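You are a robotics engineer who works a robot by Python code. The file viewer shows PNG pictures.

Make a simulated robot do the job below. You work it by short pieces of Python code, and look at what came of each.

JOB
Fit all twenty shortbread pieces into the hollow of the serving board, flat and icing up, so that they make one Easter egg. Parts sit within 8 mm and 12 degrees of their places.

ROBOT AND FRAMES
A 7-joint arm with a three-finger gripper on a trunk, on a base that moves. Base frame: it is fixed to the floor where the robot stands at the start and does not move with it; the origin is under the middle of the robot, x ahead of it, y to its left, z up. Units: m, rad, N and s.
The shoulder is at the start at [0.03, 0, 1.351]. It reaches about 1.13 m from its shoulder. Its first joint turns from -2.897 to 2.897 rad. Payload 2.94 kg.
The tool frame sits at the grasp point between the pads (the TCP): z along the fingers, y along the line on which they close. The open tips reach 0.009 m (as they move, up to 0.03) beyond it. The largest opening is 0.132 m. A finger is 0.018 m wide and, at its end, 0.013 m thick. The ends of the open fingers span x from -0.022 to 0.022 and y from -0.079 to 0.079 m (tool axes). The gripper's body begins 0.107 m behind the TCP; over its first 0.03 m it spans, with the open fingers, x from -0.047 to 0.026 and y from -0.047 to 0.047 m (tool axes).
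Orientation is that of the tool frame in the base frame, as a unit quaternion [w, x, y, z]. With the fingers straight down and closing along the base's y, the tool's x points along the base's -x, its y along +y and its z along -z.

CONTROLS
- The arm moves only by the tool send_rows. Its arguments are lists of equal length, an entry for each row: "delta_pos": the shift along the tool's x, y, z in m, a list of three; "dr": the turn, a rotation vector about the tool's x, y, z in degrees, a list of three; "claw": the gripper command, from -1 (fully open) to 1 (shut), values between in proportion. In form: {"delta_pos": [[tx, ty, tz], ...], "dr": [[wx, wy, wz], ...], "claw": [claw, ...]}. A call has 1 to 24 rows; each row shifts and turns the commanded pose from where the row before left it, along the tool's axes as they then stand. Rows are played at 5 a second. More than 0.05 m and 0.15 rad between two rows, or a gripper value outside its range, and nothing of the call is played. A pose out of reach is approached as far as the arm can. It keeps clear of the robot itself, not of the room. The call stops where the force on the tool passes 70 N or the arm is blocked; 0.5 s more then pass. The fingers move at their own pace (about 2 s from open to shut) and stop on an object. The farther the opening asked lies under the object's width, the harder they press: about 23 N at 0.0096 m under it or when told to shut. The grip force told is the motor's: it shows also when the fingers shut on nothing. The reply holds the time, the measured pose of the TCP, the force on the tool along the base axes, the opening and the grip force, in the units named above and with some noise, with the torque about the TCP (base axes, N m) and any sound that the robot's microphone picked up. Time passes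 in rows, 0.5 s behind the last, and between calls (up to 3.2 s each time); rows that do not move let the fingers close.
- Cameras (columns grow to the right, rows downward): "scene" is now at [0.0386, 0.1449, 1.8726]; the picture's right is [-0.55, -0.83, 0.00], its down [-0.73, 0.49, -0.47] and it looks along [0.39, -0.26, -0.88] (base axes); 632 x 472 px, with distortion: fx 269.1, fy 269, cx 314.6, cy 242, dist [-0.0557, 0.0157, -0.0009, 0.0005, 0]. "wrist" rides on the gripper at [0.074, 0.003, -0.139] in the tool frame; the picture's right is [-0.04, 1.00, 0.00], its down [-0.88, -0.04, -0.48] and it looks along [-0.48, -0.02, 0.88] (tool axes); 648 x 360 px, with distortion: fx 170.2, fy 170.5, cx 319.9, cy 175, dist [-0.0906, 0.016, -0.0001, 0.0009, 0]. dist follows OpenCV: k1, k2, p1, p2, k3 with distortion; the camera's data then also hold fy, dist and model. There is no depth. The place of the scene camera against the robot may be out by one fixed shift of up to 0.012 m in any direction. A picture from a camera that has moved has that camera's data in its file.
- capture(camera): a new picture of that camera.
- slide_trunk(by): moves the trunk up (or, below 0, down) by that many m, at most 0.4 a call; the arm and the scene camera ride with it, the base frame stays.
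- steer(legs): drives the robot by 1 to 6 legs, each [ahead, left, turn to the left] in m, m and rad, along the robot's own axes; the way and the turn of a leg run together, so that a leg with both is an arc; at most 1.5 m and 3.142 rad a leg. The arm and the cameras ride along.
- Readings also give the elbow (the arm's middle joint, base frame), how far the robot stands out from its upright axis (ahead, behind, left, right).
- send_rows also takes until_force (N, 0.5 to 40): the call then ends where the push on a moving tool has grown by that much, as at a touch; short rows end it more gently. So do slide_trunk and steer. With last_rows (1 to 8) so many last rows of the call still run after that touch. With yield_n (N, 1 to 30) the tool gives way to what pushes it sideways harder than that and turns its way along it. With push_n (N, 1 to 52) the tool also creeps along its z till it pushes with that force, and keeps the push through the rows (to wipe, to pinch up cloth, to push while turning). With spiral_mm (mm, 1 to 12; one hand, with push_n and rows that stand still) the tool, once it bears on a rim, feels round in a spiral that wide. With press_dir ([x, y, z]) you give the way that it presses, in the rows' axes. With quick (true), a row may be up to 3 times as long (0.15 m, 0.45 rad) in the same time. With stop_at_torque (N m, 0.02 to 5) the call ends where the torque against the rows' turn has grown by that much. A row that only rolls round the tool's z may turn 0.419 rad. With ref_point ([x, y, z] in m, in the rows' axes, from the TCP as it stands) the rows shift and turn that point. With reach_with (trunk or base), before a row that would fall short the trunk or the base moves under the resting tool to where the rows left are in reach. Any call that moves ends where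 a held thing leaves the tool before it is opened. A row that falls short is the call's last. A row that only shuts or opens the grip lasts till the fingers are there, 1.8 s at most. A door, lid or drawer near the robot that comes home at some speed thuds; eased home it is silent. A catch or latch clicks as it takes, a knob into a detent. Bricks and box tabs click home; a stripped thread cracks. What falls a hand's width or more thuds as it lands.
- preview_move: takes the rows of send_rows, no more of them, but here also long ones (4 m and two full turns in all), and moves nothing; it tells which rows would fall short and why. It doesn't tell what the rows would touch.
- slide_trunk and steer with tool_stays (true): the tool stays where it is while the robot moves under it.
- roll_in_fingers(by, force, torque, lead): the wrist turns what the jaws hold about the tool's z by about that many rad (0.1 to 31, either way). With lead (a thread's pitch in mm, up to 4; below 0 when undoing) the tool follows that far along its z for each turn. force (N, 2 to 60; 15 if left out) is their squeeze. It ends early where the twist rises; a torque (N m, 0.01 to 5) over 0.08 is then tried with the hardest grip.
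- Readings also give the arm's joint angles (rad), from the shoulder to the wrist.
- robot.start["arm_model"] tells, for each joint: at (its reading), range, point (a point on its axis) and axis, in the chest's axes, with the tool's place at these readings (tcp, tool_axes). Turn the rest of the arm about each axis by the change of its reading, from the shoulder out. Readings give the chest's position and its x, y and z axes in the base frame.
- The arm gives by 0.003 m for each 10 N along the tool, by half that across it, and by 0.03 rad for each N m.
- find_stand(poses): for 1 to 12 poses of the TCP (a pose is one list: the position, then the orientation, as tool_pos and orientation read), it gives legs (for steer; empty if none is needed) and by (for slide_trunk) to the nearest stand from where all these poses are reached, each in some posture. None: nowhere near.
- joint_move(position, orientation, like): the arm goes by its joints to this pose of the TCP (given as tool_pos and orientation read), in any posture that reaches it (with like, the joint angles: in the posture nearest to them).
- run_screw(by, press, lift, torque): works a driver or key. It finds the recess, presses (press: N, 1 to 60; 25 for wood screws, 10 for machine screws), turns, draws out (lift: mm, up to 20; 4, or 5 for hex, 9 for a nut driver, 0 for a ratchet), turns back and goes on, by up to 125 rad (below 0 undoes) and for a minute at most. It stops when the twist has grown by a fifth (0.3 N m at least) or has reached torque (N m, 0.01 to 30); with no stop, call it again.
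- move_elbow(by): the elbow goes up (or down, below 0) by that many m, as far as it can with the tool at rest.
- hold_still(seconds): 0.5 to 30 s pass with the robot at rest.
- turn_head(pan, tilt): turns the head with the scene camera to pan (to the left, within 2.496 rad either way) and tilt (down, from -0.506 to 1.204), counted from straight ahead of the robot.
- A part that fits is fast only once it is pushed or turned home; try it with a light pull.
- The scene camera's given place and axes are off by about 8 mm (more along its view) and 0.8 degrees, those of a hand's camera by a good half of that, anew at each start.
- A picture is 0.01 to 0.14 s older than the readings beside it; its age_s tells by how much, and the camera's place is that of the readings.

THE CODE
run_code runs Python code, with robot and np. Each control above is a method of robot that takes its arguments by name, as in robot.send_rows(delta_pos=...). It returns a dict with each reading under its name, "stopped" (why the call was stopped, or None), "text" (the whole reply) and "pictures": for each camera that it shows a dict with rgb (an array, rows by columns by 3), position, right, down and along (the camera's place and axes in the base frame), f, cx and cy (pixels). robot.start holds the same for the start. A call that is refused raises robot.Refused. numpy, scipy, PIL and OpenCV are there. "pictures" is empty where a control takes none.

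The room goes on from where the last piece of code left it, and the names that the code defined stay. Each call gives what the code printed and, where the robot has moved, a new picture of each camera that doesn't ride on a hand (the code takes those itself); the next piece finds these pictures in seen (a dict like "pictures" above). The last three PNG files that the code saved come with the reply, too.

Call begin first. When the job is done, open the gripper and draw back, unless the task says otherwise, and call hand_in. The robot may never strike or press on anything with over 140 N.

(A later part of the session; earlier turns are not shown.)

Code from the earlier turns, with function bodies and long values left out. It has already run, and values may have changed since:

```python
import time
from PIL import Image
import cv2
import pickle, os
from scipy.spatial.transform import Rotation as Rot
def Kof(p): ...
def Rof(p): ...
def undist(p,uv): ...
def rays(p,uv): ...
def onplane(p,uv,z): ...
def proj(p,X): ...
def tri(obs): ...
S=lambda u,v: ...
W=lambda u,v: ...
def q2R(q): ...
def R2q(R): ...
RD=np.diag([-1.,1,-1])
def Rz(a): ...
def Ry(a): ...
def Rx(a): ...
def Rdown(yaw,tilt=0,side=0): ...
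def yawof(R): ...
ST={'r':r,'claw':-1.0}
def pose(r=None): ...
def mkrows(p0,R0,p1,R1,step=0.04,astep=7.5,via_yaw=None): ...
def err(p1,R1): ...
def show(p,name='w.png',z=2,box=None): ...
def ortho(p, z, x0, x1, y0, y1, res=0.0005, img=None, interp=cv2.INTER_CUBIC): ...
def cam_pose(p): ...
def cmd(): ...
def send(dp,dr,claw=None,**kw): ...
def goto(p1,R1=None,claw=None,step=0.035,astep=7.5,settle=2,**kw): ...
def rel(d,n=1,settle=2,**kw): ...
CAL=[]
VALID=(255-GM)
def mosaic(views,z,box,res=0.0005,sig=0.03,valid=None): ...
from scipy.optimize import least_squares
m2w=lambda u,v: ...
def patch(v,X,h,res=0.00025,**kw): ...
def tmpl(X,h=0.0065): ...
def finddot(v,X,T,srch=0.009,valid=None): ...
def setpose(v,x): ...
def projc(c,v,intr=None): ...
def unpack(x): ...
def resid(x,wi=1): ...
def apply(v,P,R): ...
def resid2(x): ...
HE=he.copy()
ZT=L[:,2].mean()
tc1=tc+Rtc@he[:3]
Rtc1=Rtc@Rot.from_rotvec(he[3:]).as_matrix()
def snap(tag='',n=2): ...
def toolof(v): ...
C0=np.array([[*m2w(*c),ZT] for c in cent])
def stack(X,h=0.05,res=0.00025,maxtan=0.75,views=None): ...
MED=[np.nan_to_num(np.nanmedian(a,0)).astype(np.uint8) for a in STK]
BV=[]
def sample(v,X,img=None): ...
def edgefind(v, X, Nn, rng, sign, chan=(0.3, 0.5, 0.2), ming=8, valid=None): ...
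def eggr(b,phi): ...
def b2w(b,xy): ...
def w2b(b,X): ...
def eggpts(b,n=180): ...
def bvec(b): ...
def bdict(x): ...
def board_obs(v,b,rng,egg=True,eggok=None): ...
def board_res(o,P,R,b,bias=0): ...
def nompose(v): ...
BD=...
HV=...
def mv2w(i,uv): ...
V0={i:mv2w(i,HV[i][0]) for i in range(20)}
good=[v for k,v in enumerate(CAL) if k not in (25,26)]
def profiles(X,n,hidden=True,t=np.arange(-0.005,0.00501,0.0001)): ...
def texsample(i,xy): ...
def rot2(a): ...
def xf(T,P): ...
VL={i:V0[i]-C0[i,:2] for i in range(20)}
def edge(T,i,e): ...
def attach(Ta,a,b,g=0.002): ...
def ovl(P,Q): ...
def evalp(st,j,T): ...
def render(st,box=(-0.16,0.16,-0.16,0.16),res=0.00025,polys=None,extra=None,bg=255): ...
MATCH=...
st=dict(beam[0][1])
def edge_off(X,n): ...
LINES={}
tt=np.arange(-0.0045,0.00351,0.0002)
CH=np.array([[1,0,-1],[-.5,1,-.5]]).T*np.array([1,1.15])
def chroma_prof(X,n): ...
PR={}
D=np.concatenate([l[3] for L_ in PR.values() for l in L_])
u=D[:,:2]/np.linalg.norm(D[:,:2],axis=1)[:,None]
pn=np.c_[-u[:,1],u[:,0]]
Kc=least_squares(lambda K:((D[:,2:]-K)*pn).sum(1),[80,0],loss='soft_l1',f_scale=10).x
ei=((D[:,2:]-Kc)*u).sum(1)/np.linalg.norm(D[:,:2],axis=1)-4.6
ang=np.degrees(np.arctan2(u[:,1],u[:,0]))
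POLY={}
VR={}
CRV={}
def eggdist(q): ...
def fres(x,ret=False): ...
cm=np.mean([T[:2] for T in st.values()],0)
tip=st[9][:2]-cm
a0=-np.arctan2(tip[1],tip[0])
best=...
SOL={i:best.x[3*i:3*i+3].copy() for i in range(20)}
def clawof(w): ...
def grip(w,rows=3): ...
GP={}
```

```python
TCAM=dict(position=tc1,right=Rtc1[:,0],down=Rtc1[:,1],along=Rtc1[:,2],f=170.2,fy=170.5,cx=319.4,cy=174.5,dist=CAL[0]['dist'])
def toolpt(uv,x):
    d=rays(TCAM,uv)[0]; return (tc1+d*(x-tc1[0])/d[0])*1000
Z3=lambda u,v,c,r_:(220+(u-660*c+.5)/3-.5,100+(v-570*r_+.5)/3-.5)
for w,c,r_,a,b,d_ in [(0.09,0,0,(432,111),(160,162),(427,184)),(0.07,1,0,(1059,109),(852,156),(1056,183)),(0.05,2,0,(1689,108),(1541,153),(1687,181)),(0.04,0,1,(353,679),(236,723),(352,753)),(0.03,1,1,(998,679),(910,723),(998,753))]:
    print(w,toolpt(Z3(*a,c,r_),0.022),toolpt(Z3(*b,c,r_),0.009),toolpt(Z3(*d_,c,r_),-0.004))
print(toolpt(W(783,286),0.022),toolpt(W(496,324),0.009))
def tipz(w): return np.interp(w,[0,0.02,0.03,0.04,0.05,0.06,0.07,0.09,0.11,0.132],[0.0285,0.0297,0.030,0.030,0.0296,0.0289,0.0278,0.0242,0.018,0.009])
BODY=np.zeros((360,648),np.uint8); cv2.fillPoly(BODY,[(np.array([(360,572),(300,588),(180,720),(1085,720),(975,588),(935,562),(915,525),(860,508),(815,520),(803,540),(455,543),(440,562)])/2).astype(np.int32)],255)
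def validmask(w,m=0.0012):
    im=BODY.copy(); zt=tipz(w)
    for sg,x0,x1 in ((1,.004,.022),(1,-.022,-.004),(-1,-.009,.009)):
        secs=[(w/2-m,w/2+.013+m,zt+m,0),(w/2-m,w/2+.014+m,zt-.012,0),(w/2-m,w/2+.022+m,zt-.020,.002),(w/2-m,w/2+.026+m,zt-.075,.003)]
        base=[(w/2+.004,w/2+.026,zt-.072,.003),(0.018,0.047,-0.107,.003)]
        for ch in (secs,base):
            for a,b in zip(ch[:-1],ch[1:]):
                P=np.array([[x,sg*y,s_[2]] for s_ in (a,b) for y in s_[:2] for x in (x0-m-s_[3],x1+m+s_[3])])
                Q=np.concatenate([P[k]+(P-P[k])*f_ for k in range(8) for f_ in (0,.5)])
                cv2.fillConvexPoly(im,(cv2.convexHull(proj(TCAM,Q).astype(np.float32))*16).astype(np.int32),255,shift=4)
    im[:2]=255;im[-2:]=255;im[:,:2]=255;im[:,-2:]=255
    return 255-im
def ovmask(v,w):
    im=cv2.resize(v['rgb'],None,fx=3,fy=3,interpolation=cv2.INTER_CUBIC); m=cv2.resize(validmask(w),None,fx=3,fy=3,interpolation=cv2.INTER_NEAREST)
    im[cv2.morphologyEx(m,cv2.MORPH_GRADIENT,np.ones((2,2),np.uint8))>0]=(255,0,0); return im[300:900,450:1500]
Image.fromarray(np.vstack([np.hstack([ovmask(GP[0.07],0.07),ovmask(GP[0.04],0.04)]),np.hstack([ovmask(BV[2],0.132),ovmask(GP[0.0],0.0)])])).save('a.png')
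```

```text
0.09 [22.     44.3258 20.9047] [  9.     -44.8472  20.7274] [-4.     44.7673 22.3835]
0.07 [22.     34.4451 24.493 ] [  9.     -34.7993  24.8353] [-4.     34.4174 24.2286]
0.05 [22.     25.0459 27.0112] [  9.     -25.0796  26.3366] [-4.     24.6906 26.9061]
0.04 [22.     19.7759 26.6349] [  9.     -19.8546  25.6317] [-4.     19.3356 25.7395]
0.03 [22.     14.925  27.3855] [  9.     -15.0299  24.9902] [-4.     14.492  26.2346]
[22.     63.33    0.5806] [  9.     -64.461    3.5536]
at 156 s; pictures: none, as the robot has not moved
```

View /workdir/runs/start0/a.png

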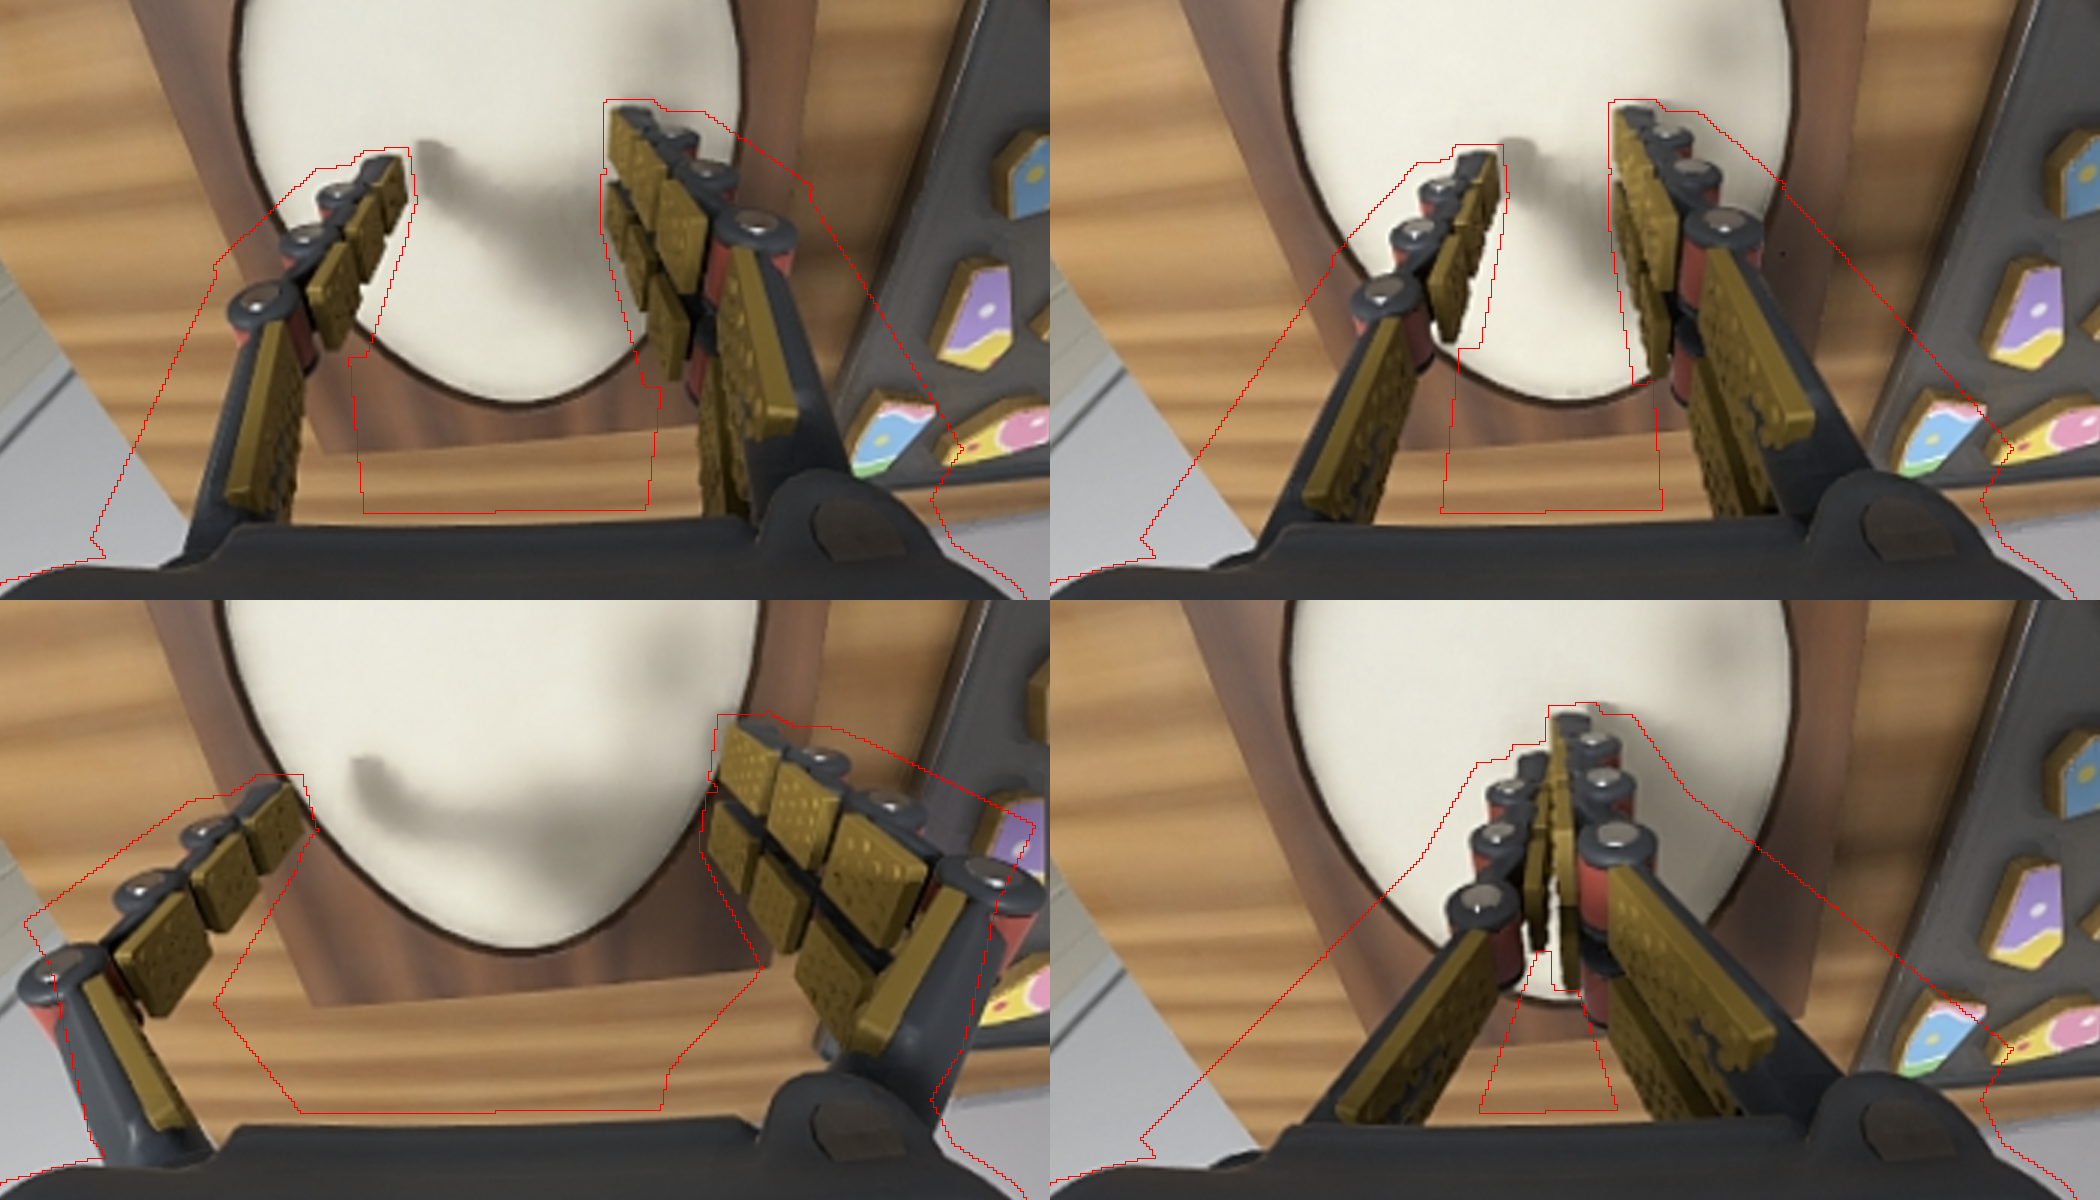

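```python
_snap0=snap
def snap(tag='',n=2):
    v=_snap0(tag,n); w=v['r']['grip_width']; v['valid']=VALID if w>0.128 else validmask(w); return v
def locate_board(v,egg=True,eggok=None,verbose=False):
    P,R=nompose(v); x=np.zeros(6)
    for rng in (0.004,0.002):
        o=board_obs(v,BD,rng,egg,eggok)
        f=lambda x:np.r_[np.arcsinh(board_res(o,P+x[:3],Rot.from_rotvec(x[3:]).as_matrix()@R,BD)/0.2)*0.5,x[:3]/0.0008,x[3:]/0.0013]
        so=least_squares(f,x,x_scale=1e-3); x=so.x; apply(v,P+x[:3],Rot.from_rotvec(x[3:]).as_matrix()@R)
    if verbose: print('   loc',len(o),x*1000,np.sqrt(np.diag(np.linalg.inv(so.jac.T@so.jac)))*1000)
    return v
def still(t=0.5):
    r=robot.hold_still(seconds=t); ST['r']=r; return r
TOUCH=[]
for w in (0.04,0.055,0.07):
    goto([0.64,-0.36,0.935],0,claw=clawof(w),settle=4)
    goto([0.64,-0.36,0.9265],0,step=0.004,settle=2)
    f0=np.array(still(1.0)['contact_force'])
    for k in range(20):
        rel([0,0,-0.0006],settle=1); r=still(0.6); f=np.array(r['contact_force'])-f0
        v=locate_board(snap('touch',1),verbose=k==0); pt,Rt=toolof(v)
        print(w,r['grip_width'],'cmd %.4f read %.4f cam %.4f'%(cmd()[0][2],r['tool_pos'][2],pt[2]),np.round(f,1),'xy',pt[:2],'tilt',np.degrees(Rot.from_matrix(Rt@RD.T).as_rotvec()).round(2)); TOUCH.append((w,pt[2],f[2]))
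        if abs(f[2])>3.5: break
    goto([0.64,-0.36,0.935],0)
```

```text
loc 233 [-0.539  -1.4102  0.1986  0.2383  1.0059 -0.5086] [0.1976 0.2722 0.0976 1.0824 0.7244 0.882 ]
0.04 0.0398 cmd 0.9259 read 0.9253 cam 0.9250 [0.1 0.7 0.9] xy [ 0.64   -0.3598] tilt [0.54 0.13 0.19]
0.04 0.0398 cmd 0.9253 read 0.9247 cam 0.9241 [0.3 1.1 0.6] xy [ 0.6407 -0.3594] tilt [0.54 0.13 0.22]
0.04 0.0398 cmd 0.9247 read 0.9244 cam 0.9238 [2.  1.2 1.6] xy [ 0.6404 -0.3593] tilt [0.46 0.03 0.27]
0.04 0.0398 cmd 0.9241 read 0.9244 cam 0.9238 [0.2 1.8 1.7] xy [ 0.6403 -0.3594] tilt [0.54 0.05 0.27]
0.04 0.0398 cmd 0.9235 read 0.9242 cam 0.9237 [-1.6  0.8  5.4] xy [ 0.6405 -0.3592] tilt [0.32 0.2  0.13]
   loc 233 [ 0.3157  0.3303 -0.0799  1.2213  0.2364  0.0608] [0.199  0.2746 0.0984 1.0848 0.7103 0.8946]
0.055 0.0547 cmd 0.9259 read 0.9242 cam 0.9237 [ 1.2  0.6 -0.1] xy [ 0.6402 -0.3594] tilt [ 0.37 -0.24  0.19]
0.055 0.0547 cmd 0.9253 read 0.9242 cam 0.9237 [ 0.6  0.6 -1. ] xy [ 0.6402 -0.3594] tilt [ 0.37 -0.24  0.19]
0.055 0.0547 cmd 0.9247 read 0.9237 cam 0.9233 [-0.4  0.9  1.5] xy [ 0.6399 -0.3593] tilt [ 0.29 -0.27  0.24]
0.055 0.0547 cmd 0.9241 read 0.9237 cam 0.9233 [2.  0.6 1.7] xy [ 0.6398 -0.3592] tilt [ 0.28 -0.27  0.25]
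0.055 0.0549 cmd 0.9235 read 0.9244 cam 0.9232 [1.8 0.6 2.8] xy [ 0.6396 -0.3591] tilt [ 0.21 -0.27  0.33]
0.055 0.0549 cmd 0.9229 read 0.9243 cam 0.9231 [-1.6 -1.   6.2] xy [ 0.6397 -0.3591] tilt [ 0.17 -0.06  0.24]
   loc 236 [ 0.1868 -0.3458  0.0932  0.8292 -0.6998 -0.6587] [0.1942 0.27   0.0994 1.0697 0.7034 0.8652]
0.07 0.07 cmd 0.9259 read 0.9257 cam 0.9254 [-0.9 -0.3  1.1] xy [ 0.6402 -0.3594] tilt [0.35 0.18 0.24]
0.07 0.07 cmd 0.9253 read 0.9231 cam 0.9234 [-0.4  0.1  0.9] xy [ 0.6404 -0.3588] tilt [0.31 0.15 0.28]
0.07 0.07 cmd 0.9247 read 0.9231 cam 0.9234 [-0.2 -0.3  0.6] xy [ 0.6404 -0.3589] tilt [0.31 0.15 0.27]
0.07 0.07 cmd 0.9241 read 0.9220 cam 0.9224 [-0.2 -0.5  0.1] xy [ 0.6399 -0.3591] tilt [0.33 0.1  0.19]
0.07 0.07 cmd 0.9235 read 0.9231 cam 0.9220 [-0.8  0.1  0.2] xy [ 0.6395 -0.3593] tilt [0.33 0.11 0.18]
0.07 0.07 cmd 0.9229 read 0.9231 cam 0.9219 [ 0.3 -0.8  1.6] xy [ 0.6395 -0.3593] tilt [0.33 0.1  0.17]
0.07 0.07 cmd 0.9223 read 0.9228 cam 0.9217 [-1.4  0.3  1.5] xy [ 0.64   -0.3592] tilt [0.11 0.15 0.16]
0.07 0.0706 cmd 0.9217 read 0.9227 cam 0.9216 [-3.   0.5  5.8] xy [ 0.6401 -0.3595] tilt [0.15 0.12 0.15]
at 191 s; pictures: scene
```

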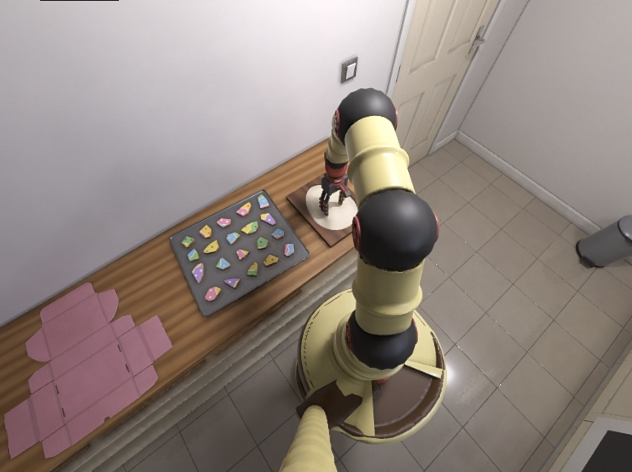

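```python
def tipz(w): return np.interp(w,[0,0.02,0.03,0.04,0.055,0.07,0.09,0.11,0.132],[0.0278,0.0290,0.0293,0.0292,0.0286,0.0271,0.0236,0.0175,0.009])
LUM=np.array([.3,.59,.11],np.float32)
def sdist(P,Q):   # signed distance (inside positive) of points Q to convex clockwise polygon P
    d=np.roll(P,-1,0)-P; n=np.c_[-d[:,1],d[:,0]]/np.linalg.norm(d,axis=1)[:,None]
    return -((Q[...,None,:]-P)*n).sum(-1).max(-1)
def mkT(x,y,z,th): 
    T=np.eye(4); T[:2,:2]=rot2(th); T[:3,3]=x,y,z; return T
def Tyaw(T): return np.arctan2(T[1,0],T[0,0])
def app(T,P):
    P=np.asarray(P)
    if P.shape[-1]==2: return P@T[:3,:2].T+T[:3,3]
    return P@T[:3,:3].T+T[:3,3]
GRES=0.0005; GRID={}; TEX={}
def nblur(x,w,s_): 
    return cv2.GaussianBlur((x*w).astype(np.float32),(0,0),s_,borderType=cv2.BORDER_CONSTANT)/(cv2.GaussianBlur(w.astype(np.float32),(0,0),s_,borderType=cv2.BORDER_CONSTANT)+1e-6)
PW={i:mkT(*C0[i],0) for i in range(20)}
for i in range(20):
    lo=POLY[i].min(0)-0.004; hi=POLY[i].max(0)+0.004
    q=np.stack(np.meshgrid(np.arange(lo[0],hi[0],GRES),np.arange(lo[1],hi[1],GRES),indexing='ij'),-1)
    sd=np.minimum(sdist(cv2.convexHull(POLY[i].astype(np.float32),clockwise=True)[:,0].astype(float),q),1); GRID[i]=(q,sd)
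    X=app(PW[i],q); ims=[];ws=[]
    for v in good:
        c=C0[i]-v['position']
        if np.hypot(c[0],c[1])>0.8*abs(c[2]) or abs(c[2])>0.23: continue
        m=sample(v,X,VALID)>250
        if m[sd>0].mean()<0.98: continue
        im=sample(v,X); l=np.log(np.maximum(im@LUM,5)); ims.append((im,l)); 
    ls=np.array([l-np.median(l[sd>0.002]) for im,l in ims]); med=np.median(ls,0); w=(sd>0.002).astype(float)
    sh=np.array([np.std(nblur(l-med,w,6)[sd>0.002]) for l in ls]); wt=1/(sh**2+0.01**2)
    lt=np.tensordot(wt,np.array([l-nblur(l-med,w,6)*(sd>-0.002) for l in ls]),1)/wt.sum()
    rgb=np.tensordot(wt,np.array([im/np.median((im@LUM)[sd>0.002])*180 for im,l in ims]),1)/wt.sum()
    TEX[i]=dict(l=lt.astype(np.float32),g=np.stack(np.gradient(lt,GRES),-1),rgb=rgb.astype(np.float32))
def loglum(v):
    if 'll' not in v: v['ll']=np.log(np.maximum(v['rgb'].astype(np.float32)@LUM,5))
    return v['ll']
def terms(v,i,T,valid=None,inset=0.0016,blur=0):
    # normal equations for a small motion (t, w about the piece's origin, world axes) of the piece
    q,sd=GRID[i]; X=app(T,q); uv=proj(v,X.reshape(-1,3)).astype(np.float32).reshape(X.shape[0],-1,2)
    c=(T[:3,3]-v['position'])@Rof(v)
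    if c[2]<0.05 or np.hypot(c[0],c[1])>1.9*c[2]: return None
    m=cv2.remap(v.get('valid',VALID) if valid is None else valid,uv[...,0],uv[...,1],cv2.INTER_LINEAR)>250
    w=(m&(sd>inset)).astype(np.float32); frac=w.sum()/(sd>inset).sum()
    if frac<0.3: return None
    l=cv2.remap(loglum(v),uv[...,0],uv[...,1],cv2.INTER_CUBIC); lt=TEX[i]['l']; g=TEX[i]['g']
    if blur: l=nblur(l,w,blur); lt=nblur(lt,w,blur); g=np.stack(np.gradient(lt,GRES),-1)
    ray=(X-v['position'])@T[:3,:3]; k=ray[...,:2]/ray[...,2:]
    G=np.concatenate([g,-(g*k).sum(-1,keepdims=True)],-1)@T[:3,:3].T      # d(logT)/dX
    J=-np.concatenate([G,np.cross(X-T[:3,3],G)],-1)
    hp=lambda x:x-nblur(x,w,6)
    r=hp(l-lt); J=np.stack([hp(J[...,k]) for k in range(6)],-1); s_=w>0; r=r[s_]; J=J[s_]
    a=hp(l)[s_]; b=hp(lt)[s_]; ncc=float(a@b/np.sqrt((a@a)*(b@b)+1e-12))
    sig=max(0.012,1.48*np.median(abs(r))); ww=1/(1+(r/(4*sig))**2)/sig**2/120
    return (J*ww[:,None]).T@J,(J*ww[:,None]).T@r,ncc,frac
def move(T,x):
    T=T.copy(); T[:3,:3]=Rot.from_rotvec(x[3:]).as_matrix()@T[:3,:3]; T[:3,3]+=x[:3]; return T
def Tdiff(T,T0): return np.r_[T[:3,3]-T0[:3,3],Rot.from_matrix(T[:3,:3]@T0[:3,:3].T).as_rotvec()]
def track(v,i,T0,sig=(.01,.01,1e-5,1e-4,1e-4,.3),valid=None,Ti=None,blurs=(4,4,4,2,2,0,0,0,0)):
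    T=(T0 if Ti is None else Ti).copy(); Lp=np.diag(1/np.array(sig)**2)
    for bl in blurs:
        tm=terms(v,i,T,valid,blur=bl)
        if tm is None: return None
        H,b,ncc,frac=tm; T=move(T,np.linalg.solve(H+Lp,b-Lp@Tdiff(T,T0)))
    return T,ncc,frac,np.sqrt(np.diag(np.linalg.inv(H+Lp)))
t0=time.time()
for i in range(20):
    E=[];E2=[]
    for v in good:
        c=C0[i]-v['position']
        if np.hypot(c[0],c[1])>0.7*abs(c[2]) or abs(c[2])>0.21: continue
        o=track(v,i,PW[i],Ti=move(PW[i],np.array([.0015,-.001,0,0,0,.04])))
        if o and o[2]>0.8:
            E.append(np.r_[Tdiff(o[0],PW[i])[[0,1]]*1000,np.degrees(Tdiff(o[0],PW[i])[5]),o[1],o[3][:2]*1000])
            o=track(v,i,PW[i],sig=(.01,.01,.01,1e-4,1e-4,.3),blurs=(0,0,0)); E2.append((Tdiff(o[0],PW[i])[2]*1000,o[3][2]*1000))
    E=np.array(E);E2=np.array(E2); print(i,len(E),np.sqrt((E[:,:3]**2).mean(0)).round(2),'ncc',E[:,3].min().round(2),'sig',E[:,4:].mean(0).round(2),'z',np.sqrt((E2**2).mean(0)).round(2))
print(time.time()-t0)
```

```text
0 3 [0.08 0.07 0.14] ncc 0.95 sig [0.05 0.06] z [0.62 0.65]
1 6 [0.04 0.02 0.06] ncc 0.96 sig [0.05 0.04] z [0.45 0.49]
2 5 [0.02 0.04 0.1 ] ncc 0.96 sig [0.06 0.07] z [0.55 0.67]
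3 5 [0.07 0.04 0.08] ncc 0.94 sig [0.05 0.05] z [0.22 0.46]
4 3 [0.03 0.05 0.03] ncc 0.95 sig [0.04 0.07] z [0.09 0.38]
5 6 [0.05 0.06 0.05] ncc 0.93 sig [0.05 0.1 ] z [0.71 0.91]
6 12 [0.06 0.04 0.11] ncc 0.94 sig [0.05 0.06] z [0.68 0.45]
7 14 [0.15 0.04 0.09] ncc 0.92 sig [0.09 0.05] z [1.04 0.6 ]
8 11 [0.05 0.06 0.04] ncc 0.9 sig [0.04 0.05] z [0.32 0.4 ]
9 8 [0.04 0.03 0.03] ncc 0.95 sig [0.05 0.06] z [0.38 0.53]
10 2 [0.02 0.02 0.08] ncc 0.97 sig [0.04 0.05] z [0.38 0.41]
11 8 [0.1  0.08 0.13] ncc 0.94 sig [0.09 0.09] z [1.78 1.01]
12 11 [0.09 0.08 0.13] ncc 0.94 sig [0.09 0.06] z [0.66 0.8 ]
13 8 [0.02 0.07 0.12] ncc 0.95 sig [0.04 0.07] z [0.4  0.42]
14 5 [0.11 0.09 0.15] ncc 0.93 sig [0.07 0.08] z [1.08 0.79]
15 2 [0.01 0.03 0.02] ncc 0.99 sig [0.06 0.05] z [0.4  0.45]
16 4 [0.05 0.08 0.08] ncc 0.97 sig [0.05 0.06] z [0.87 0.69]
17 8 [0.06 0.08 0.05] ncc 0.94 sig [0.05 0.09] z [0.41 0.68]
18 6 [0.04 0.03 0.12] ncc 0.95 sig [0.06 0.06] z [0.67 0.51]
19 2 [0.02 0.01 0.05] ncc 0.98 sig [0.06 0.06] z [1.11 0.55]
31.092734813690186
at 191 s; pictures: none, as the robot has not moved
```

```python
tiles=[]
for i in range(20):
    vs=sorted(good,key=lambda v:np.hypot(*(v['position'][:2]-C0[i,:2])))
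    im=cv2.resize(MED[i],None,fx=1,fy=1); topx=lambda P:np.c_[(0.05-P[:,1])/0.00025-.5,(0.05-P[:,0])/0.00025-.5]
    im=np.ascontiguousarray(im); cv2.polylines(im,[(topx(POLY[i])*16).astype(np.int32)],True,(255,0,0),1,cv2.LINE_AA,shift=4)
    for p_ in topx(VL[i]): cv2.circle(im,tuple((p_*16).astype(int)),24,(0,255,255),-1,cv2.LINE_AA,shift=4)
    tiles.append(im)
Image.fromarray(np.vstack([np.hstack([tiles[k] for k in ks_]) for ks_ in ((2,3,5),(6,10,16))])).resize((1800,1200),Image.BICUBIC).save('a.png')
# thickness: side wall of a far piece in an oblique view
v=BV[2]; tl=[]
for i in (19,14,13):
    c=proj(v,C0[i])[0]; im=cv2.resize(v['rgb'],None,fx=6,fy=6,interpolation=cv2.INTER_CUBIC)
    for dz,col in ((0,(255,0,0)),(-0.012,(0,255,255))):
        P=app(PW[i],POLY[i])+[0,0,dz]; cv2.polylines(im,[(((proj(v,P)+.5)*6-.5)*16).astype(np.int32)],True,col,1,cv2.LINE_AA,shift=4)
    x,y=(c*6).astype(int); y=max(y,250); tl.append(im[y-250:y+250,x-300:x+300])
Image.fromarray(np.hstack(tl)).save('b.png')
```

```text
at 191 s; pictures: a.png, b.png
```

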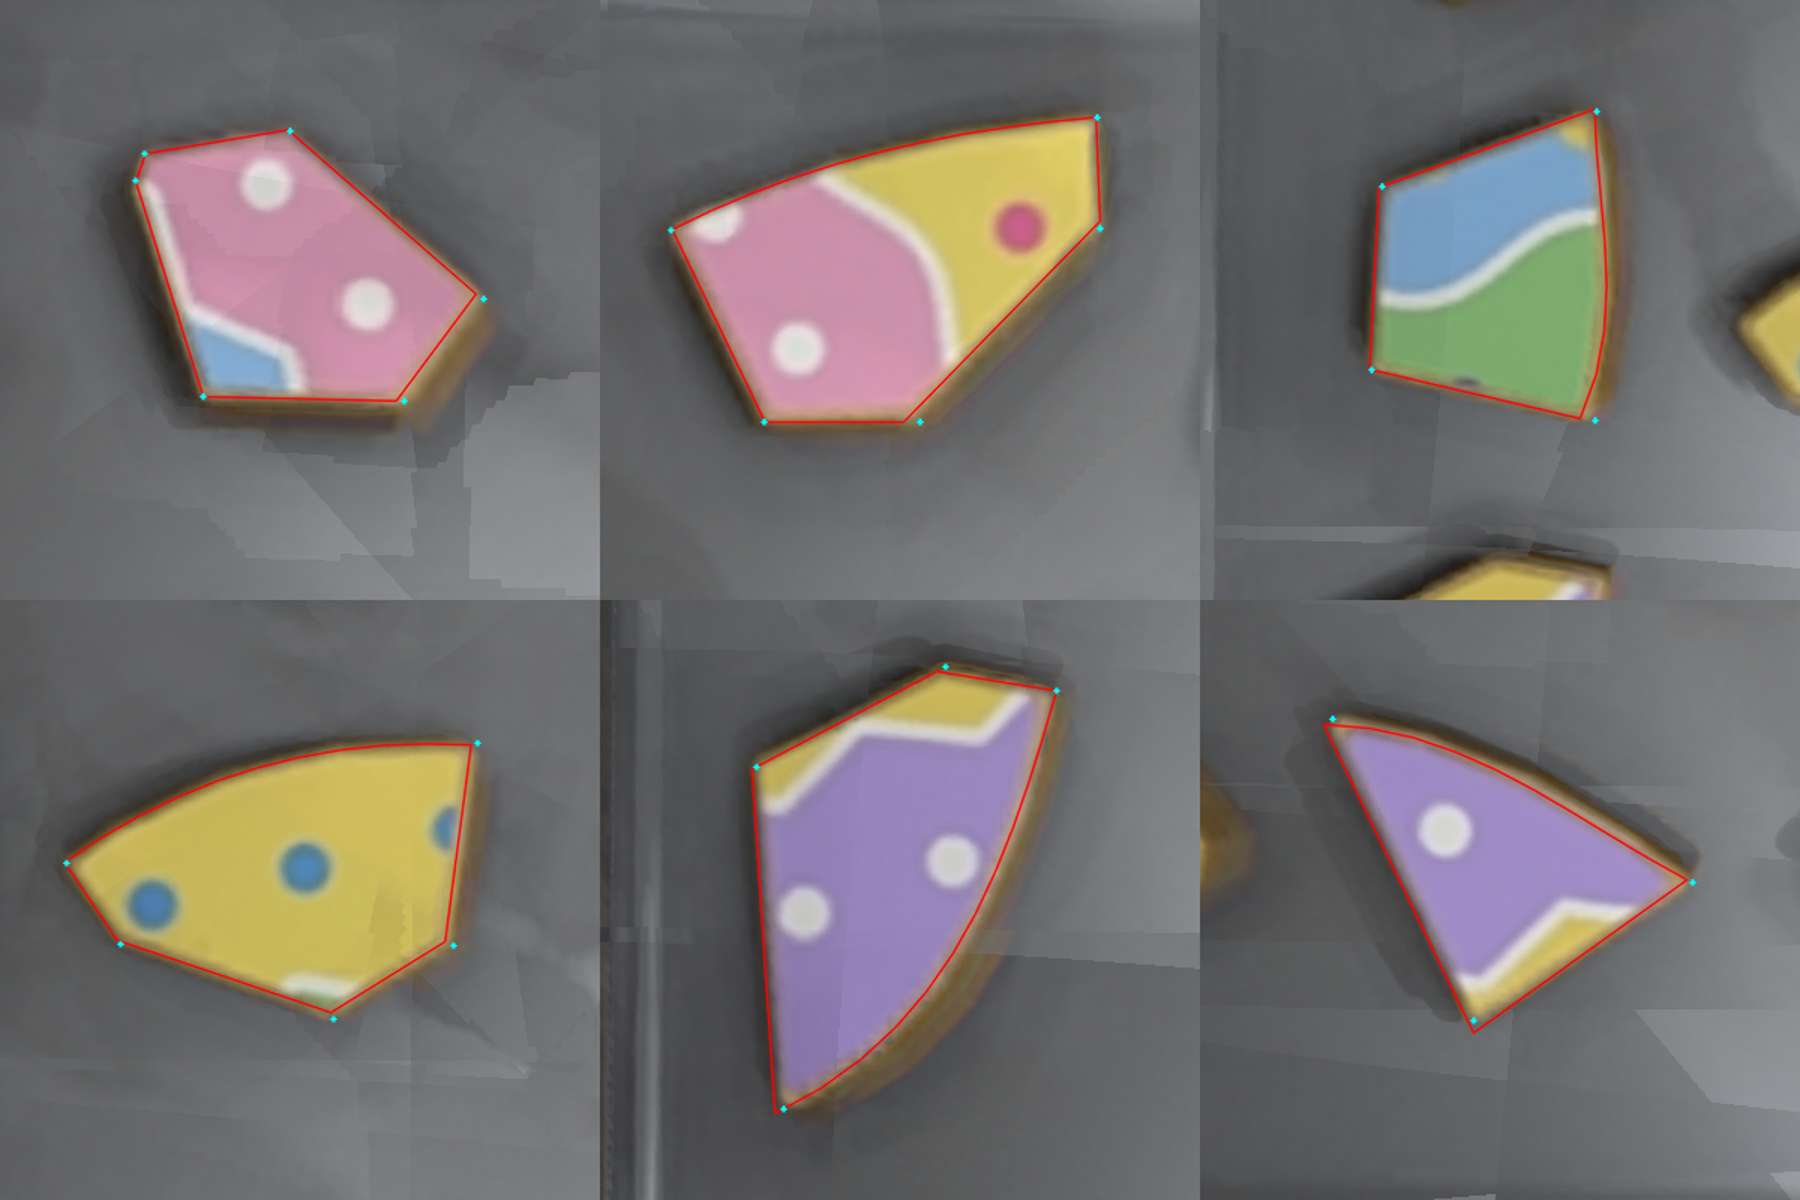

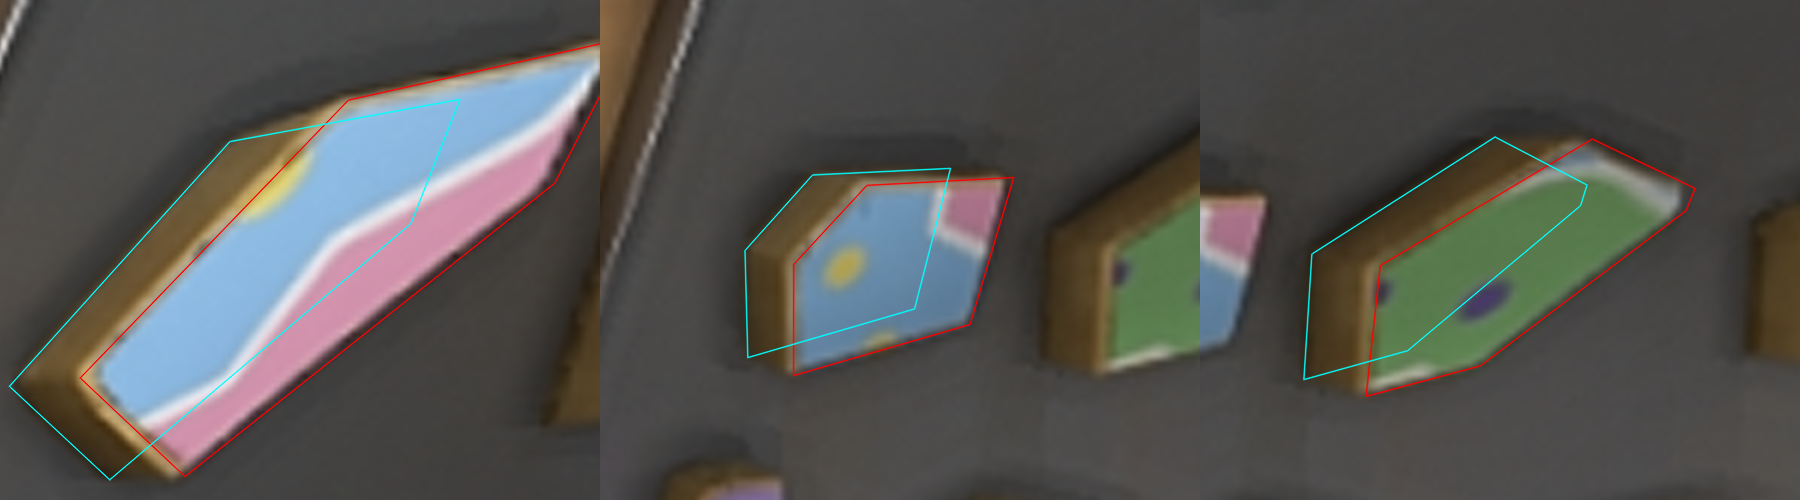

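```python
VRc={i:VR[i].copy() for i in VR}; CRVc={i:CRV[i].copy() for i in CRV}
for i in range(20):
    VR[i]=0.7*VL[i]+0.3*VRc[i]; nv=len(VR[i]); P=[]; ce=0 if i==19 else HV[i][1]
    for e in range(nv):
        P.append(VR[i][e])
        if e==ce:
            A=VR[i][e];B=VR[i][(e+1)%nv]; Ln=np.linalg.norm(B-A); n=np.array([-(B-A)[1],(B-A)[0]])/Ln
            # the curve's bulge follows the hollow at that place
            Q=xf(SOL[i],np.array([A,B])); ss=np.linspace(0,1,max(2,int(Ln/0.007))+1); de=eggdist(Q[0]+ss[:,None]*(Q[1]-Q[0])); bul=de-(de[0]+ss*(de[-1]-de[0]))
            cs=A+ss[:,None]*(B-A)+n*bul[:,None]*0.96; P+=list(cs[1:-1]); CRV[i]=cs
            c_=CRVc[i]; print(i,'bulge',round(bul.max()*1e3,1),'seen',round(((c_-c_[0])@np.array([-(c_[-1]-c_[0])[1],(c_[-1]-c_[0])[0]])/np.linalg.norm(c_[-1]-c_[0])).max()*1e3,1),end='; ')
    POLY[i]=np.array(P)
xs_=np.r_[np.tile([1e-3,1e-3,.03],20),1e-3,1e-3]
so=least_squares(fres,best.x,loss='soft_l1',f_scale=0.5,x_scale=xs_); print('\n',so.x[60:],np.std(so.fun))
SOLN={i:so.x[3*i:3*i+3].copy() for i in range(20)}
so=least_squares(lambda x:np.r_[fres(x),(x[61]-0.002)*1e5],so.x,loss='soft_l1',f_scale=1,x_scale=xs_); print(so.x[60:],np.std(so.fun))
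SOL={i:so.x[3*i:3*i+3].copy() for i in range(20)}
print(max(np.linalg.norm(SOL[i][:2]-SOLN[i][:2]) for i in SOL))
def pdist(P,Q):  # separation of convex clockwise polygons (negative: overlap)
    def one(P,Q):
        d=np.roll(P,-1,0)-P; n=np.c_[-d[:,1],d[:,0]]/np.linalg.norm(d,axis=1)[:,None]
        return (((Q[None]-P[:,None])*n[:,None]).sum(-1).min(1)).max()
    return max(one(P,Q),one(Q,P))
print('min gaps',sorted((round(pdist(xf(SOL[a[0]],POLY[a[0]]),xf(SOL[b[0]],POLY[b[0]]))*1e3,1),a[0],b[0]) for a,b in MATCH)[:8])
print('rim',{i:round(eggdist(xf(SOL[i],POLY[i])).min()*1e3,1) for i in CRV})
def TB2W(s_,z): return mkT(*b2w(BD,s_[:2]),z,s_[2]+BD['th'])
def rect(x0,x1,y0,y1): return np.array([[x0,y0],[x0,y1],[x1,y1],[x1,y0]])
def cw(P):
    a=np.sum(P[:,0]*np.roll(P[:,1],-1)-P[:,1]*np.roll(P[:,0],-1)); return P if a<0 else P[::-1]
def centroid(P):
    m=cv2.moments((P*1000).astype(np.float32)); return np.array([m['m10'],m['m01']])/m['m00']/1000
def dense(P,st_=0.0005):
    return np.concatenate([a+np.linspace(0,1,max(2,int(np.linalg.norm(b-a)/st_)),endpoint=False)[:,None]*(b-a) for a,b in zip(P,np.roll(P,-1,0))])
# grasp frame G (2D pose in the piece frame): y towards the two fingers, x = -tool x
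def grasps(i):
    out=[]; P=POLY[i]; Dn=dense(P); com=centroid(P); nv=len(VR[i]); ce=0 if i==19 else HV[i][1]
    for e in range(nv):
        A=VR[i][e];B=VR[i][(e+1)%nv]; a0=np.arctan2(*(B-A)[::-1])
        for da in ([0] if e!=ce else np.radians(np.arange(-15,16,1.))):
            a=a0+da; L_=Dn@rot2(a); cm_=com@rot2(a)
            for x in np.arange(-0.012,0.0121,0.001)+cm_[0]:
                u=L_[:,0]-x; y=L_[:,1]; m1=(u>0.004)&(u<0.022); m2=(u<-0.004)&(u>-0.022); m3=abs(u)<0.009
                if not(m1.any() and m2.any()): continue
                y1,y2=y[m1].max(),y[m2].max()
                if abs(y1-y2)>0.00012: continue
                yt=max(y1,y2); hi=u[m1&(y>yt-0.0004)].max(); lo=u[m2&(y>yt-0.0004)].min()
                yb=y[m3].min(); cu=u[m3&(y<yb+0.0002)].mean(); over=yb-y[abs(u)<0.013].min(); slope=np.degrees(np.arctan(over/0.004))
                w=yt-yb; reach=cu+w*np.tan(np.radians(slope))*np.sign(cu)*-1
                marg=min(hi-cu,cu-lo)
                out.append(dict(i=i,e=e,G=np.r_[rot2(a)@np.array([x,(yt+yb)/2]),a],w=w,marg=marg,slope=slope,cu=cu,com=cm_[0]-x,hi=hi,lo=lo,curved=e==ce))
    return out
def gscore(g): return min(g['marg'],0.012)*1000-0.5*g['slope']-0.35*abs(g['com'])*1000-0.3*max(0,abs(g['cu'])*1000-4)*(g['slope']<1)+0.3*min(min(g['hi'],-g['lo']),0.012)*1000-0.15*max(0,g['w']*1000-45)
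GR={}
for i in range(20):
    gs=grasps(i); GR[i]=[]
    for e in sorted({g['e'] for g in gs}):
        ge=sorted([g for g in gs if g['e']==e],key=lambda g:-gscore(g)); GR[i]+=[g for g in ge if gscore(g)>gscore(ge[0])-3 and gscore(g)>4]
    print(i,[(g['e'],'c' if g['curved'] else '',round(gscore(g),1),'w%.0f m%.0f s%.0f c%.0f'%(g['w']*1e3,g['marg']*1e3,g['slope'],g['com']*1e3)) for k,g in enumerate(GR[i]) if k==0 or GR[i][k-1]['e']!=g['e']])
```

```text
3 bulge 3.4 seen 3.6; 4 bulge 4.9 seen 4.4; 5 bulge 2.8 seen 3.4; 6 bulge 6.4 seen 6.2; 8 bulge 7.7 seen 7.5; 9 bulge 0.7 seen 0.7; 10 bulge 11.3 seen 9.9; 12 bulge 1.4 seen 1.2; 16 bulge 4.3 seen 4.4; 17 bulge 5.2 seen 5.2; 18 bulge 0.3 seen 0.1; 19 bulge 0.9 seen 0.0; 
 [0.003  0.0005] 0.22987987205027505
[0.0022 0.002 ] 0.24196756983403445
0.001912496937835792
min gaps [(np.float64(1.1), 9, 15), (np.float64(1.1), 13, 11), (np.float64(1.4), 4, 2), (np.float64(1.5), 11, 15), (np.float64(1.6), 11, 14), (np.float64(1.6), 15, 14), (np.float64(1.6), 19, 11), (np.float64(1.7), 5, 11)]
rim {3: np.float64(1.7), 4: np.float64(1.5), 5: np.float64(1.8), 6: np.float64(1.4), 8: np.float64(1.7), 9: np.float64(1.5), 10: np.float64(1.0), 12: np.float64(1.6), 16: np.float64(1.8), 17: np.float64(1.9), 18: np.float64(1.6), 19: np.float64(1.6)}
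0 [(0, '', np.float64(14.7), 'w36 m12 s2 c-0'), (1, '', np.float64(6.8), 'w44 m6 s2 c-5'), (2, '', np.float64(14.7), 'w36 m16 s2 c-0'), (3, '', np.float64(10.0), 'w44 m10 s4 c3')]
1 [(0, '', np.float64(13.5), 'w54 m12 s0 c-0'), (1, '', np.float64(13.7), 'w43 m14 s2 c-0'), (2, '', np.float64(13.5), 'w51 m11 s0 c-0'), (3, '', np.float64(7.8), 'w62 m9 s0 c2'), (4, '', np.float64(14.8), 'w43 m16 s2 c-0')]
2 [(1, '', np.float64(15.6), 'w43 m19 s0 c-0'), (2, '', np.float64(5.9), 'w59 m6 s0 c-0'), (3, '', np.float64(15.6), 'w45 m13 s0 c-0')]
3 [(0, 'c', np.float64(14.9), 'w44 m12 s0 c2'), (4, '', np.float64(10.4), 'w72 m14 s0 c-0')]
4 [(2, '', np.float64(11.1), 'w74 m17 s0 c-0'), (4, '', np.float64(11.8), 'w39 m14 s8 c-0')]
5 [(0, '', np.float64(14.5), 'w48 m16 s0 c-0'), (1, 'c', np.float64(12.1), 'w39 m10 s0 c-3'), (2, '', np.float64(11.7), 'w50 m11 s0 c1'), (3, '', np.float64(15.6), 'w39 m14 s0 c-0')]
6 [(0, 'c', np.float64(12.0), 'w43 m9 s0 c1'), (1, '', np.float64(5.7), 'w65 m6 s0 c-0')]
7 [(2, '', np.float64(4.7), 'w51 m12 s13 c2'), (3, '', np.float64(15.6), 'w43 m19 s0 c-0'), (4, '', np.float64(13.0), 'w52 m13 s2 c2')]
8 [(0, 'c', np.float64(8.2), 'w46 m9 s0 c-10'), (3, '', np.float64(10.1), 'w45 m12 s7 c-6')]
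9 [(1, '', np.float64(6.0), 'w42 m7 s6 c6'), (3, '', np.float64(12.6), 'w42 m12 s0 c-4')]
10 [(2, 'c', np.float64(11.4), 'w45 m10 s0 c5')]
11 [(0, '', np.float64(14.7), 'w50 m14 s0 c-0'), (2, '', np.float64(9.5), 'w41 m13 s12 c-0'), (4, '', np.float64(14.5), 'w49 m13 s0 c-0'), (5, '', np.float64(9.0), 'w41 m11 s12 c-0')]
12 [(1, '', np.float64(15.5), 'w45 m18 s0 c-0'), (2, 'c', np.float64(12.6), 'w42 m12 s0 c-7'), (3, '', np.float64(15.0), 'w46 m17 s0 c-0')]
13 [(1, '', np.float64(14.8), 'w50 m16 s0 c-0'), (2, '', np.float64(14.9), 'w44 m12 s0 c-0'), (3, '', np.float64(14.5), 'w52 m15 s0 c-0'), (5, '', np.float64(9.3), 'w45 m7 s0 c-0')]
14 [(0, '', np.float64(12.5), 'w41 m11 s4 c-0'), (1, '', np.float64(7.2), 'w43 m12 s9 c8'), (2, '', np.float64(8.9), 'w51 m7 s0 c-0'), (3, '', np.float64(6.0), 'w39 m12 s15 c-5'), (4, '', np.float64(9.2), 'w44 m7 s2 c-1')]
15 [(0, '', np.float64(8.7), 'w49 m7 s0 c-0'), (3, '', np.float64(14.7), 'w42 m14 s1 c1'), (4, '', np.float64(4.4), 'w49 m8 s2 c-11'), (7, '', np.float64(8.5), 'w41 m12 s9 c7')]
16 [(0, 'c', np.float64(12.6), 'w40 m12 s0 c-7'), (1, '', np.float64(7.7), 'w55 m8 s0 c-2'), (2, '', np.float64(5.7), 'w43 m6 s4 c7')]
17 [(2, '', np.float64(8.4), 'w35 m13 s12 c-3'), (3, '', np.float64(13.7), 'w57 m14 s0 c-0')]
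18 [(0, '', np.float64(12.3), 'w43 m10 s0 c-0'), (1, '', np.float64(14.8), 'w50 m12 s0 c-0'), (3, '', np.float64(15.1), 'w42 m15 s0 c-0')]
19 [(0, 'c', np.float64(6.0), 'w54 m5 s0 c2'), (1, '', np.float64(9.3), 'w37 m12 s8 c6'), (2, '', np.float64(11.8), 'w50 m10 s0 c-0'), (3, '', np.float64(4.1), 'w59 m5 s0 c-0'), (4, '', np.float64(14.4), 'w38 m12 s1 c2')]
at 191 s; pictures: none, as the robot has not moved
```

```python
def fingers(g,op=0.004,th=0.014):
    w=g['w']/2; return [cw(xf(g['G'],rect(-.023,.023,w,w+op+th))),cw(xf(g['G'],rect(-.010,.010,-w-op-th,-w)))]
PS={i:np.r_[C0[i,:2],0] for i in range(20)}
OPT={}
for i in range(20):
    OPT[i]=[]
    for g in GR[i]:
        Ft=[xf(PS[i],F) for F in fingers(g,0.005)]; Fb=[xf(SOL[i],F) for F in fingers(g,0.003)]
        allp=np.concatenate(Ft)
        if allp[:,1].max()>0.280 or allp[:,1].min()<-0.156 or allp[:,0].max()>0.890 or allp[:,0].min()<0.517: continue
        g['tb']=frozenset(j for j in range(20) if j!=i and np.linalg.norm(C0[i]-C0[j])<0.13 and min(pdist(F,xf(PS[j],POLY[j])) for F in Ft)<0.002)
        g['bb']=frozenset(j for j in range(20) if j!=i and np.linalg.norm(SOL[i][:2]-SOL[j][:2])<0.11 and min(pdist(F,xf(SOL[j],POLY[j])) for F in Fb)<0.001)
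        g['sc']=gscore(g); OPT[i].append(g)
    b_={}
    for g in OPT[i]:
        k=(g['tb'],g['bb'])
        if k not in b_ or b_[k]['sc']<g['sc']: b_[k]=g
    OPT[i]=list(b_.values())
print({i:len(OPT[i]) for i in OPT})
def evalorder(o,ret=False):
    done=set(); tot=0; ch={}
    for i in o:
        bs=-50;bg=None
        for g in OPT[i]:
            if not g['tb']<=done: continue
            s_=min(g['sc'],13.5)+0.1*g['sc']+(4 if not(g['bb']&done) else 0)
            if s_>bs: bs,bg=s_,g
        tot+=bs; ch[i]=(bg,bg is not None and not(bg['bb']&done)); done.add(i)
    return (tot,ch) if ret else tot
rng_=np.random.default_rng(0); bo=None
for rep in range(6):
    o=list(rng_.permutation(20)); sc=evalorder(o)
    for it in range(12000):
        o2=o[:]; a=o2.pop(rng_.integers(20)); o2.insert(rng_.integers(20),a); s2=evalorder(o2)
        if s2>sc or rng_.random()<np.exp((s2-sc)/(1.5*(1-it/12000)+0.02)): o,sc=o2,s2
    if bo is None or sc>bo[0]: bo=(sc,o)
ORDER=[int(i) for i in bo[1]]; _,CHO=evalorder(ORDER,True); print(bo[0])
for i in ORDER:
    g,dr_=CHO[i]; print(i,'direct' if dr_ else 'DROP',g['e'],'c' if g['curved'] else '',round(g['sc'],1),'w%.0f m%.0f s%.0f c%.0f'%(g['w']*1e3,g['marg']*1e3,g['slope'],g['com']*1e3),set(g['tb']),set(g['bb']))
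```

```text
{0: 10, 1: 8, 2: 5, 3: 1, 4: 0, 5: 6, 6: 2, 7: 8, 8: 3, 9: 2, 10: 0, 11: 13, 12: 4, 13: 8, 14: 13, 15: 9, 16: 2, 17: 4, 18: 3, 19: 7}
201.04570875887316
16 direct 0 c 12.6 w40 m12 s0 c-7 set() {9, 18}
1 direct 4  14.8 w43 m16 s2 c-0 set() {2, 3, 9, 10, 15}
5 direct 3  15.6 w39 m14 s0 c-0 set() {0, 17, 11, 19}
8 direct 3  10.1 w45 m12 s7 c-6 set() {13, 6, 7}
3 direct 4  10.4 w72 m14 s0 c-0 set() {2, 10, 4, 7}
7 direct 3  15.6 w43 m19 s0 c-0 set() {4, 13, 14}
6 direct 0 c 12.0 w43 m9 s0 c1 set() {0, 13}
12 direct 1  15.5 w45 m18 s0 c-0 set() {18, 19, 15}
14 direct 0  12.5 w41 m11 s4 c-0 set() {0, 2, 11, 13, 15}
18 DROP 3  15.1 w42 m15 s0 c-0 set() {16, 9, 12, 15}
Traceback (most recent call last):
  File "code32", line 40, in <module>
    g,dr_=CHO[i]; print(i,'direct' if dr_ else 'DROP',g['e'],'c' if g['curved'] else '',round(g['sc'],1),'w%.0f m%.0f s%.0f c%.0f'%(g['w']*1e3,g['marg']*1e3,g['slope'],g['com']*1e3),set(g['tb']),set(g['bb']))
                                                      ~^^^^^
TypeError: 'NoneType' object is not subscriptable
at 191 s; pictures: none, as the robot has not moved
```

```python
rows=[]
for (x,y0,y1) in ((0.83,-0.185,-0.135),(0.68,0.255,0.305)):
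    tl=[]
    for z in (0.886,0.890,0.894,0.898):
        ims=[]
        for v in good:
            c=np.array([x,(y0+y1)/2,z])-v['position']
            if abs(c[0])>0.5*abs(c[2]) or abs(c[1])>1.5*abs(c[2]) or abs(c[2])>0.23: continue
            m=ortho(v,z,x-.002,x+.002,y0,y1,res=0.000125,img=VALID,interp=cv2.INTER_LINEAR)
            if m.min()<250: continue
            ims.append((c[1]/abs(c[2]),ortho(v,z,x-.002,x+.002,y0,y1,res=0.000125)))
        ims.sort(key=lambda a:a[0]); 
        tl.append(np.vstack([a[1] for a in ims])); tl.append(np.zeros((tl[-1].shape[0],10,3),np.uint8))
    print([round(a[0],2) for a in ims]); rows.append(np.hstack(tl)); rows.append(np.full((10,rows[-1].shape[1],3),255,np.uint8))
Image.fromarray(np.vstack(rows)).save('a.png')
print(app(PW[4],POLY[4])[:,1].min(),app(PW[10],POLY[10])[:,1].max())
Image.fromarray(cv2.resize(BV[0]['rgb'][20:280,270:450],None,fx=4,fy=4,interpolation=cv2.INTER_CUBIC)).save('b.png')
```

```text
[np.float64(-1.19), np.float64(-1.18), np.float64(-1.07), np.float64(-0.71), np.float64(-0.26), np.float64(-0.26)]
[np.float64(0.29), np.float64(0.31), np.float64(0.73), np.float64(0.82), np.float64(1.02), np.float64(1.19), np.float64(1.22), np.float64(1.25), np.float64(1.32)]
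Traceback (most recent call last):
  File "code33", line 15, in <module>
    print([round(a[0],2) for a in ims]); rows.append(np.hstack(tl)); rows.append(np.full((10,rows[-1].shape[1],3),255,np.uint8))
                                                     ~~~~~~~~~^^^^
ValueError: all the input array dimensions except for the concatenation axis must match exactly, but along dimension 0, the array at index 0 has size 288 and the array at index 4 has size 320
at 191 s; pictures: none, as the robot has not moved
```

```python
rows=[]
for (x,y0,y1) in ((0.78,-0.185,-0.135),(0.68,0.255,0.305)):
    vs=[]
    for v in good+BV[:5]:
        c=np.array([x,(y0+y1)/2,0.892])-v['position']
        if abs(c[0])>1.0*abs(c[2]) or abs(c[1])>1.5*abs(c[2]) or abs(c[2])>0.26: continue
        if ortho(v,0.892,x-.002,x+.002,y0,y1,res=0.000125,img=VALID,interp=cv2.INTER_LINEAR).min()<250: continue
        vs.append((c[1]/abs(c[2]),v))
    vs.sort(key=lambda a:a[0]); print([round(float(a[0]),2) for a in vs])
    tl=[]
    for z in (0.886,0.890,0.894,0.898):
        tl.append(np.vstack([ortho(v,z,x-.0015,x+.0015,y0,y1,res=0.000125) for _,v in vs])); tl.append(np.full((tl[-1].shape[0],10,3),255,np.uint8))
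    rows.append(np.hstack(tl)); rows.append(np.full((10,rows[-1].shape[1],3),255,np.uint8))
Image.fromarray(np.vstack(rows)).save('a.png')
print(app(PW[4],POLY[4])[:,1].min(),app(PW[10],POLY[10])[:,1].max())
```

```text
[-1.36, -1.18, -1.15, -1.14, -0.7, -0.69, -0.33, -0.25, -0.25, -0.25, 0.23, 0.96]
[0.28, 0.3, 0.7, 0.71, 0.8, 0.93, 0.98, 1.11, 1.16, 1.18, 1.22, 1.28]
-0.14700514893528138 0.26227989711186345
at 191 s; pictures: a.png
```

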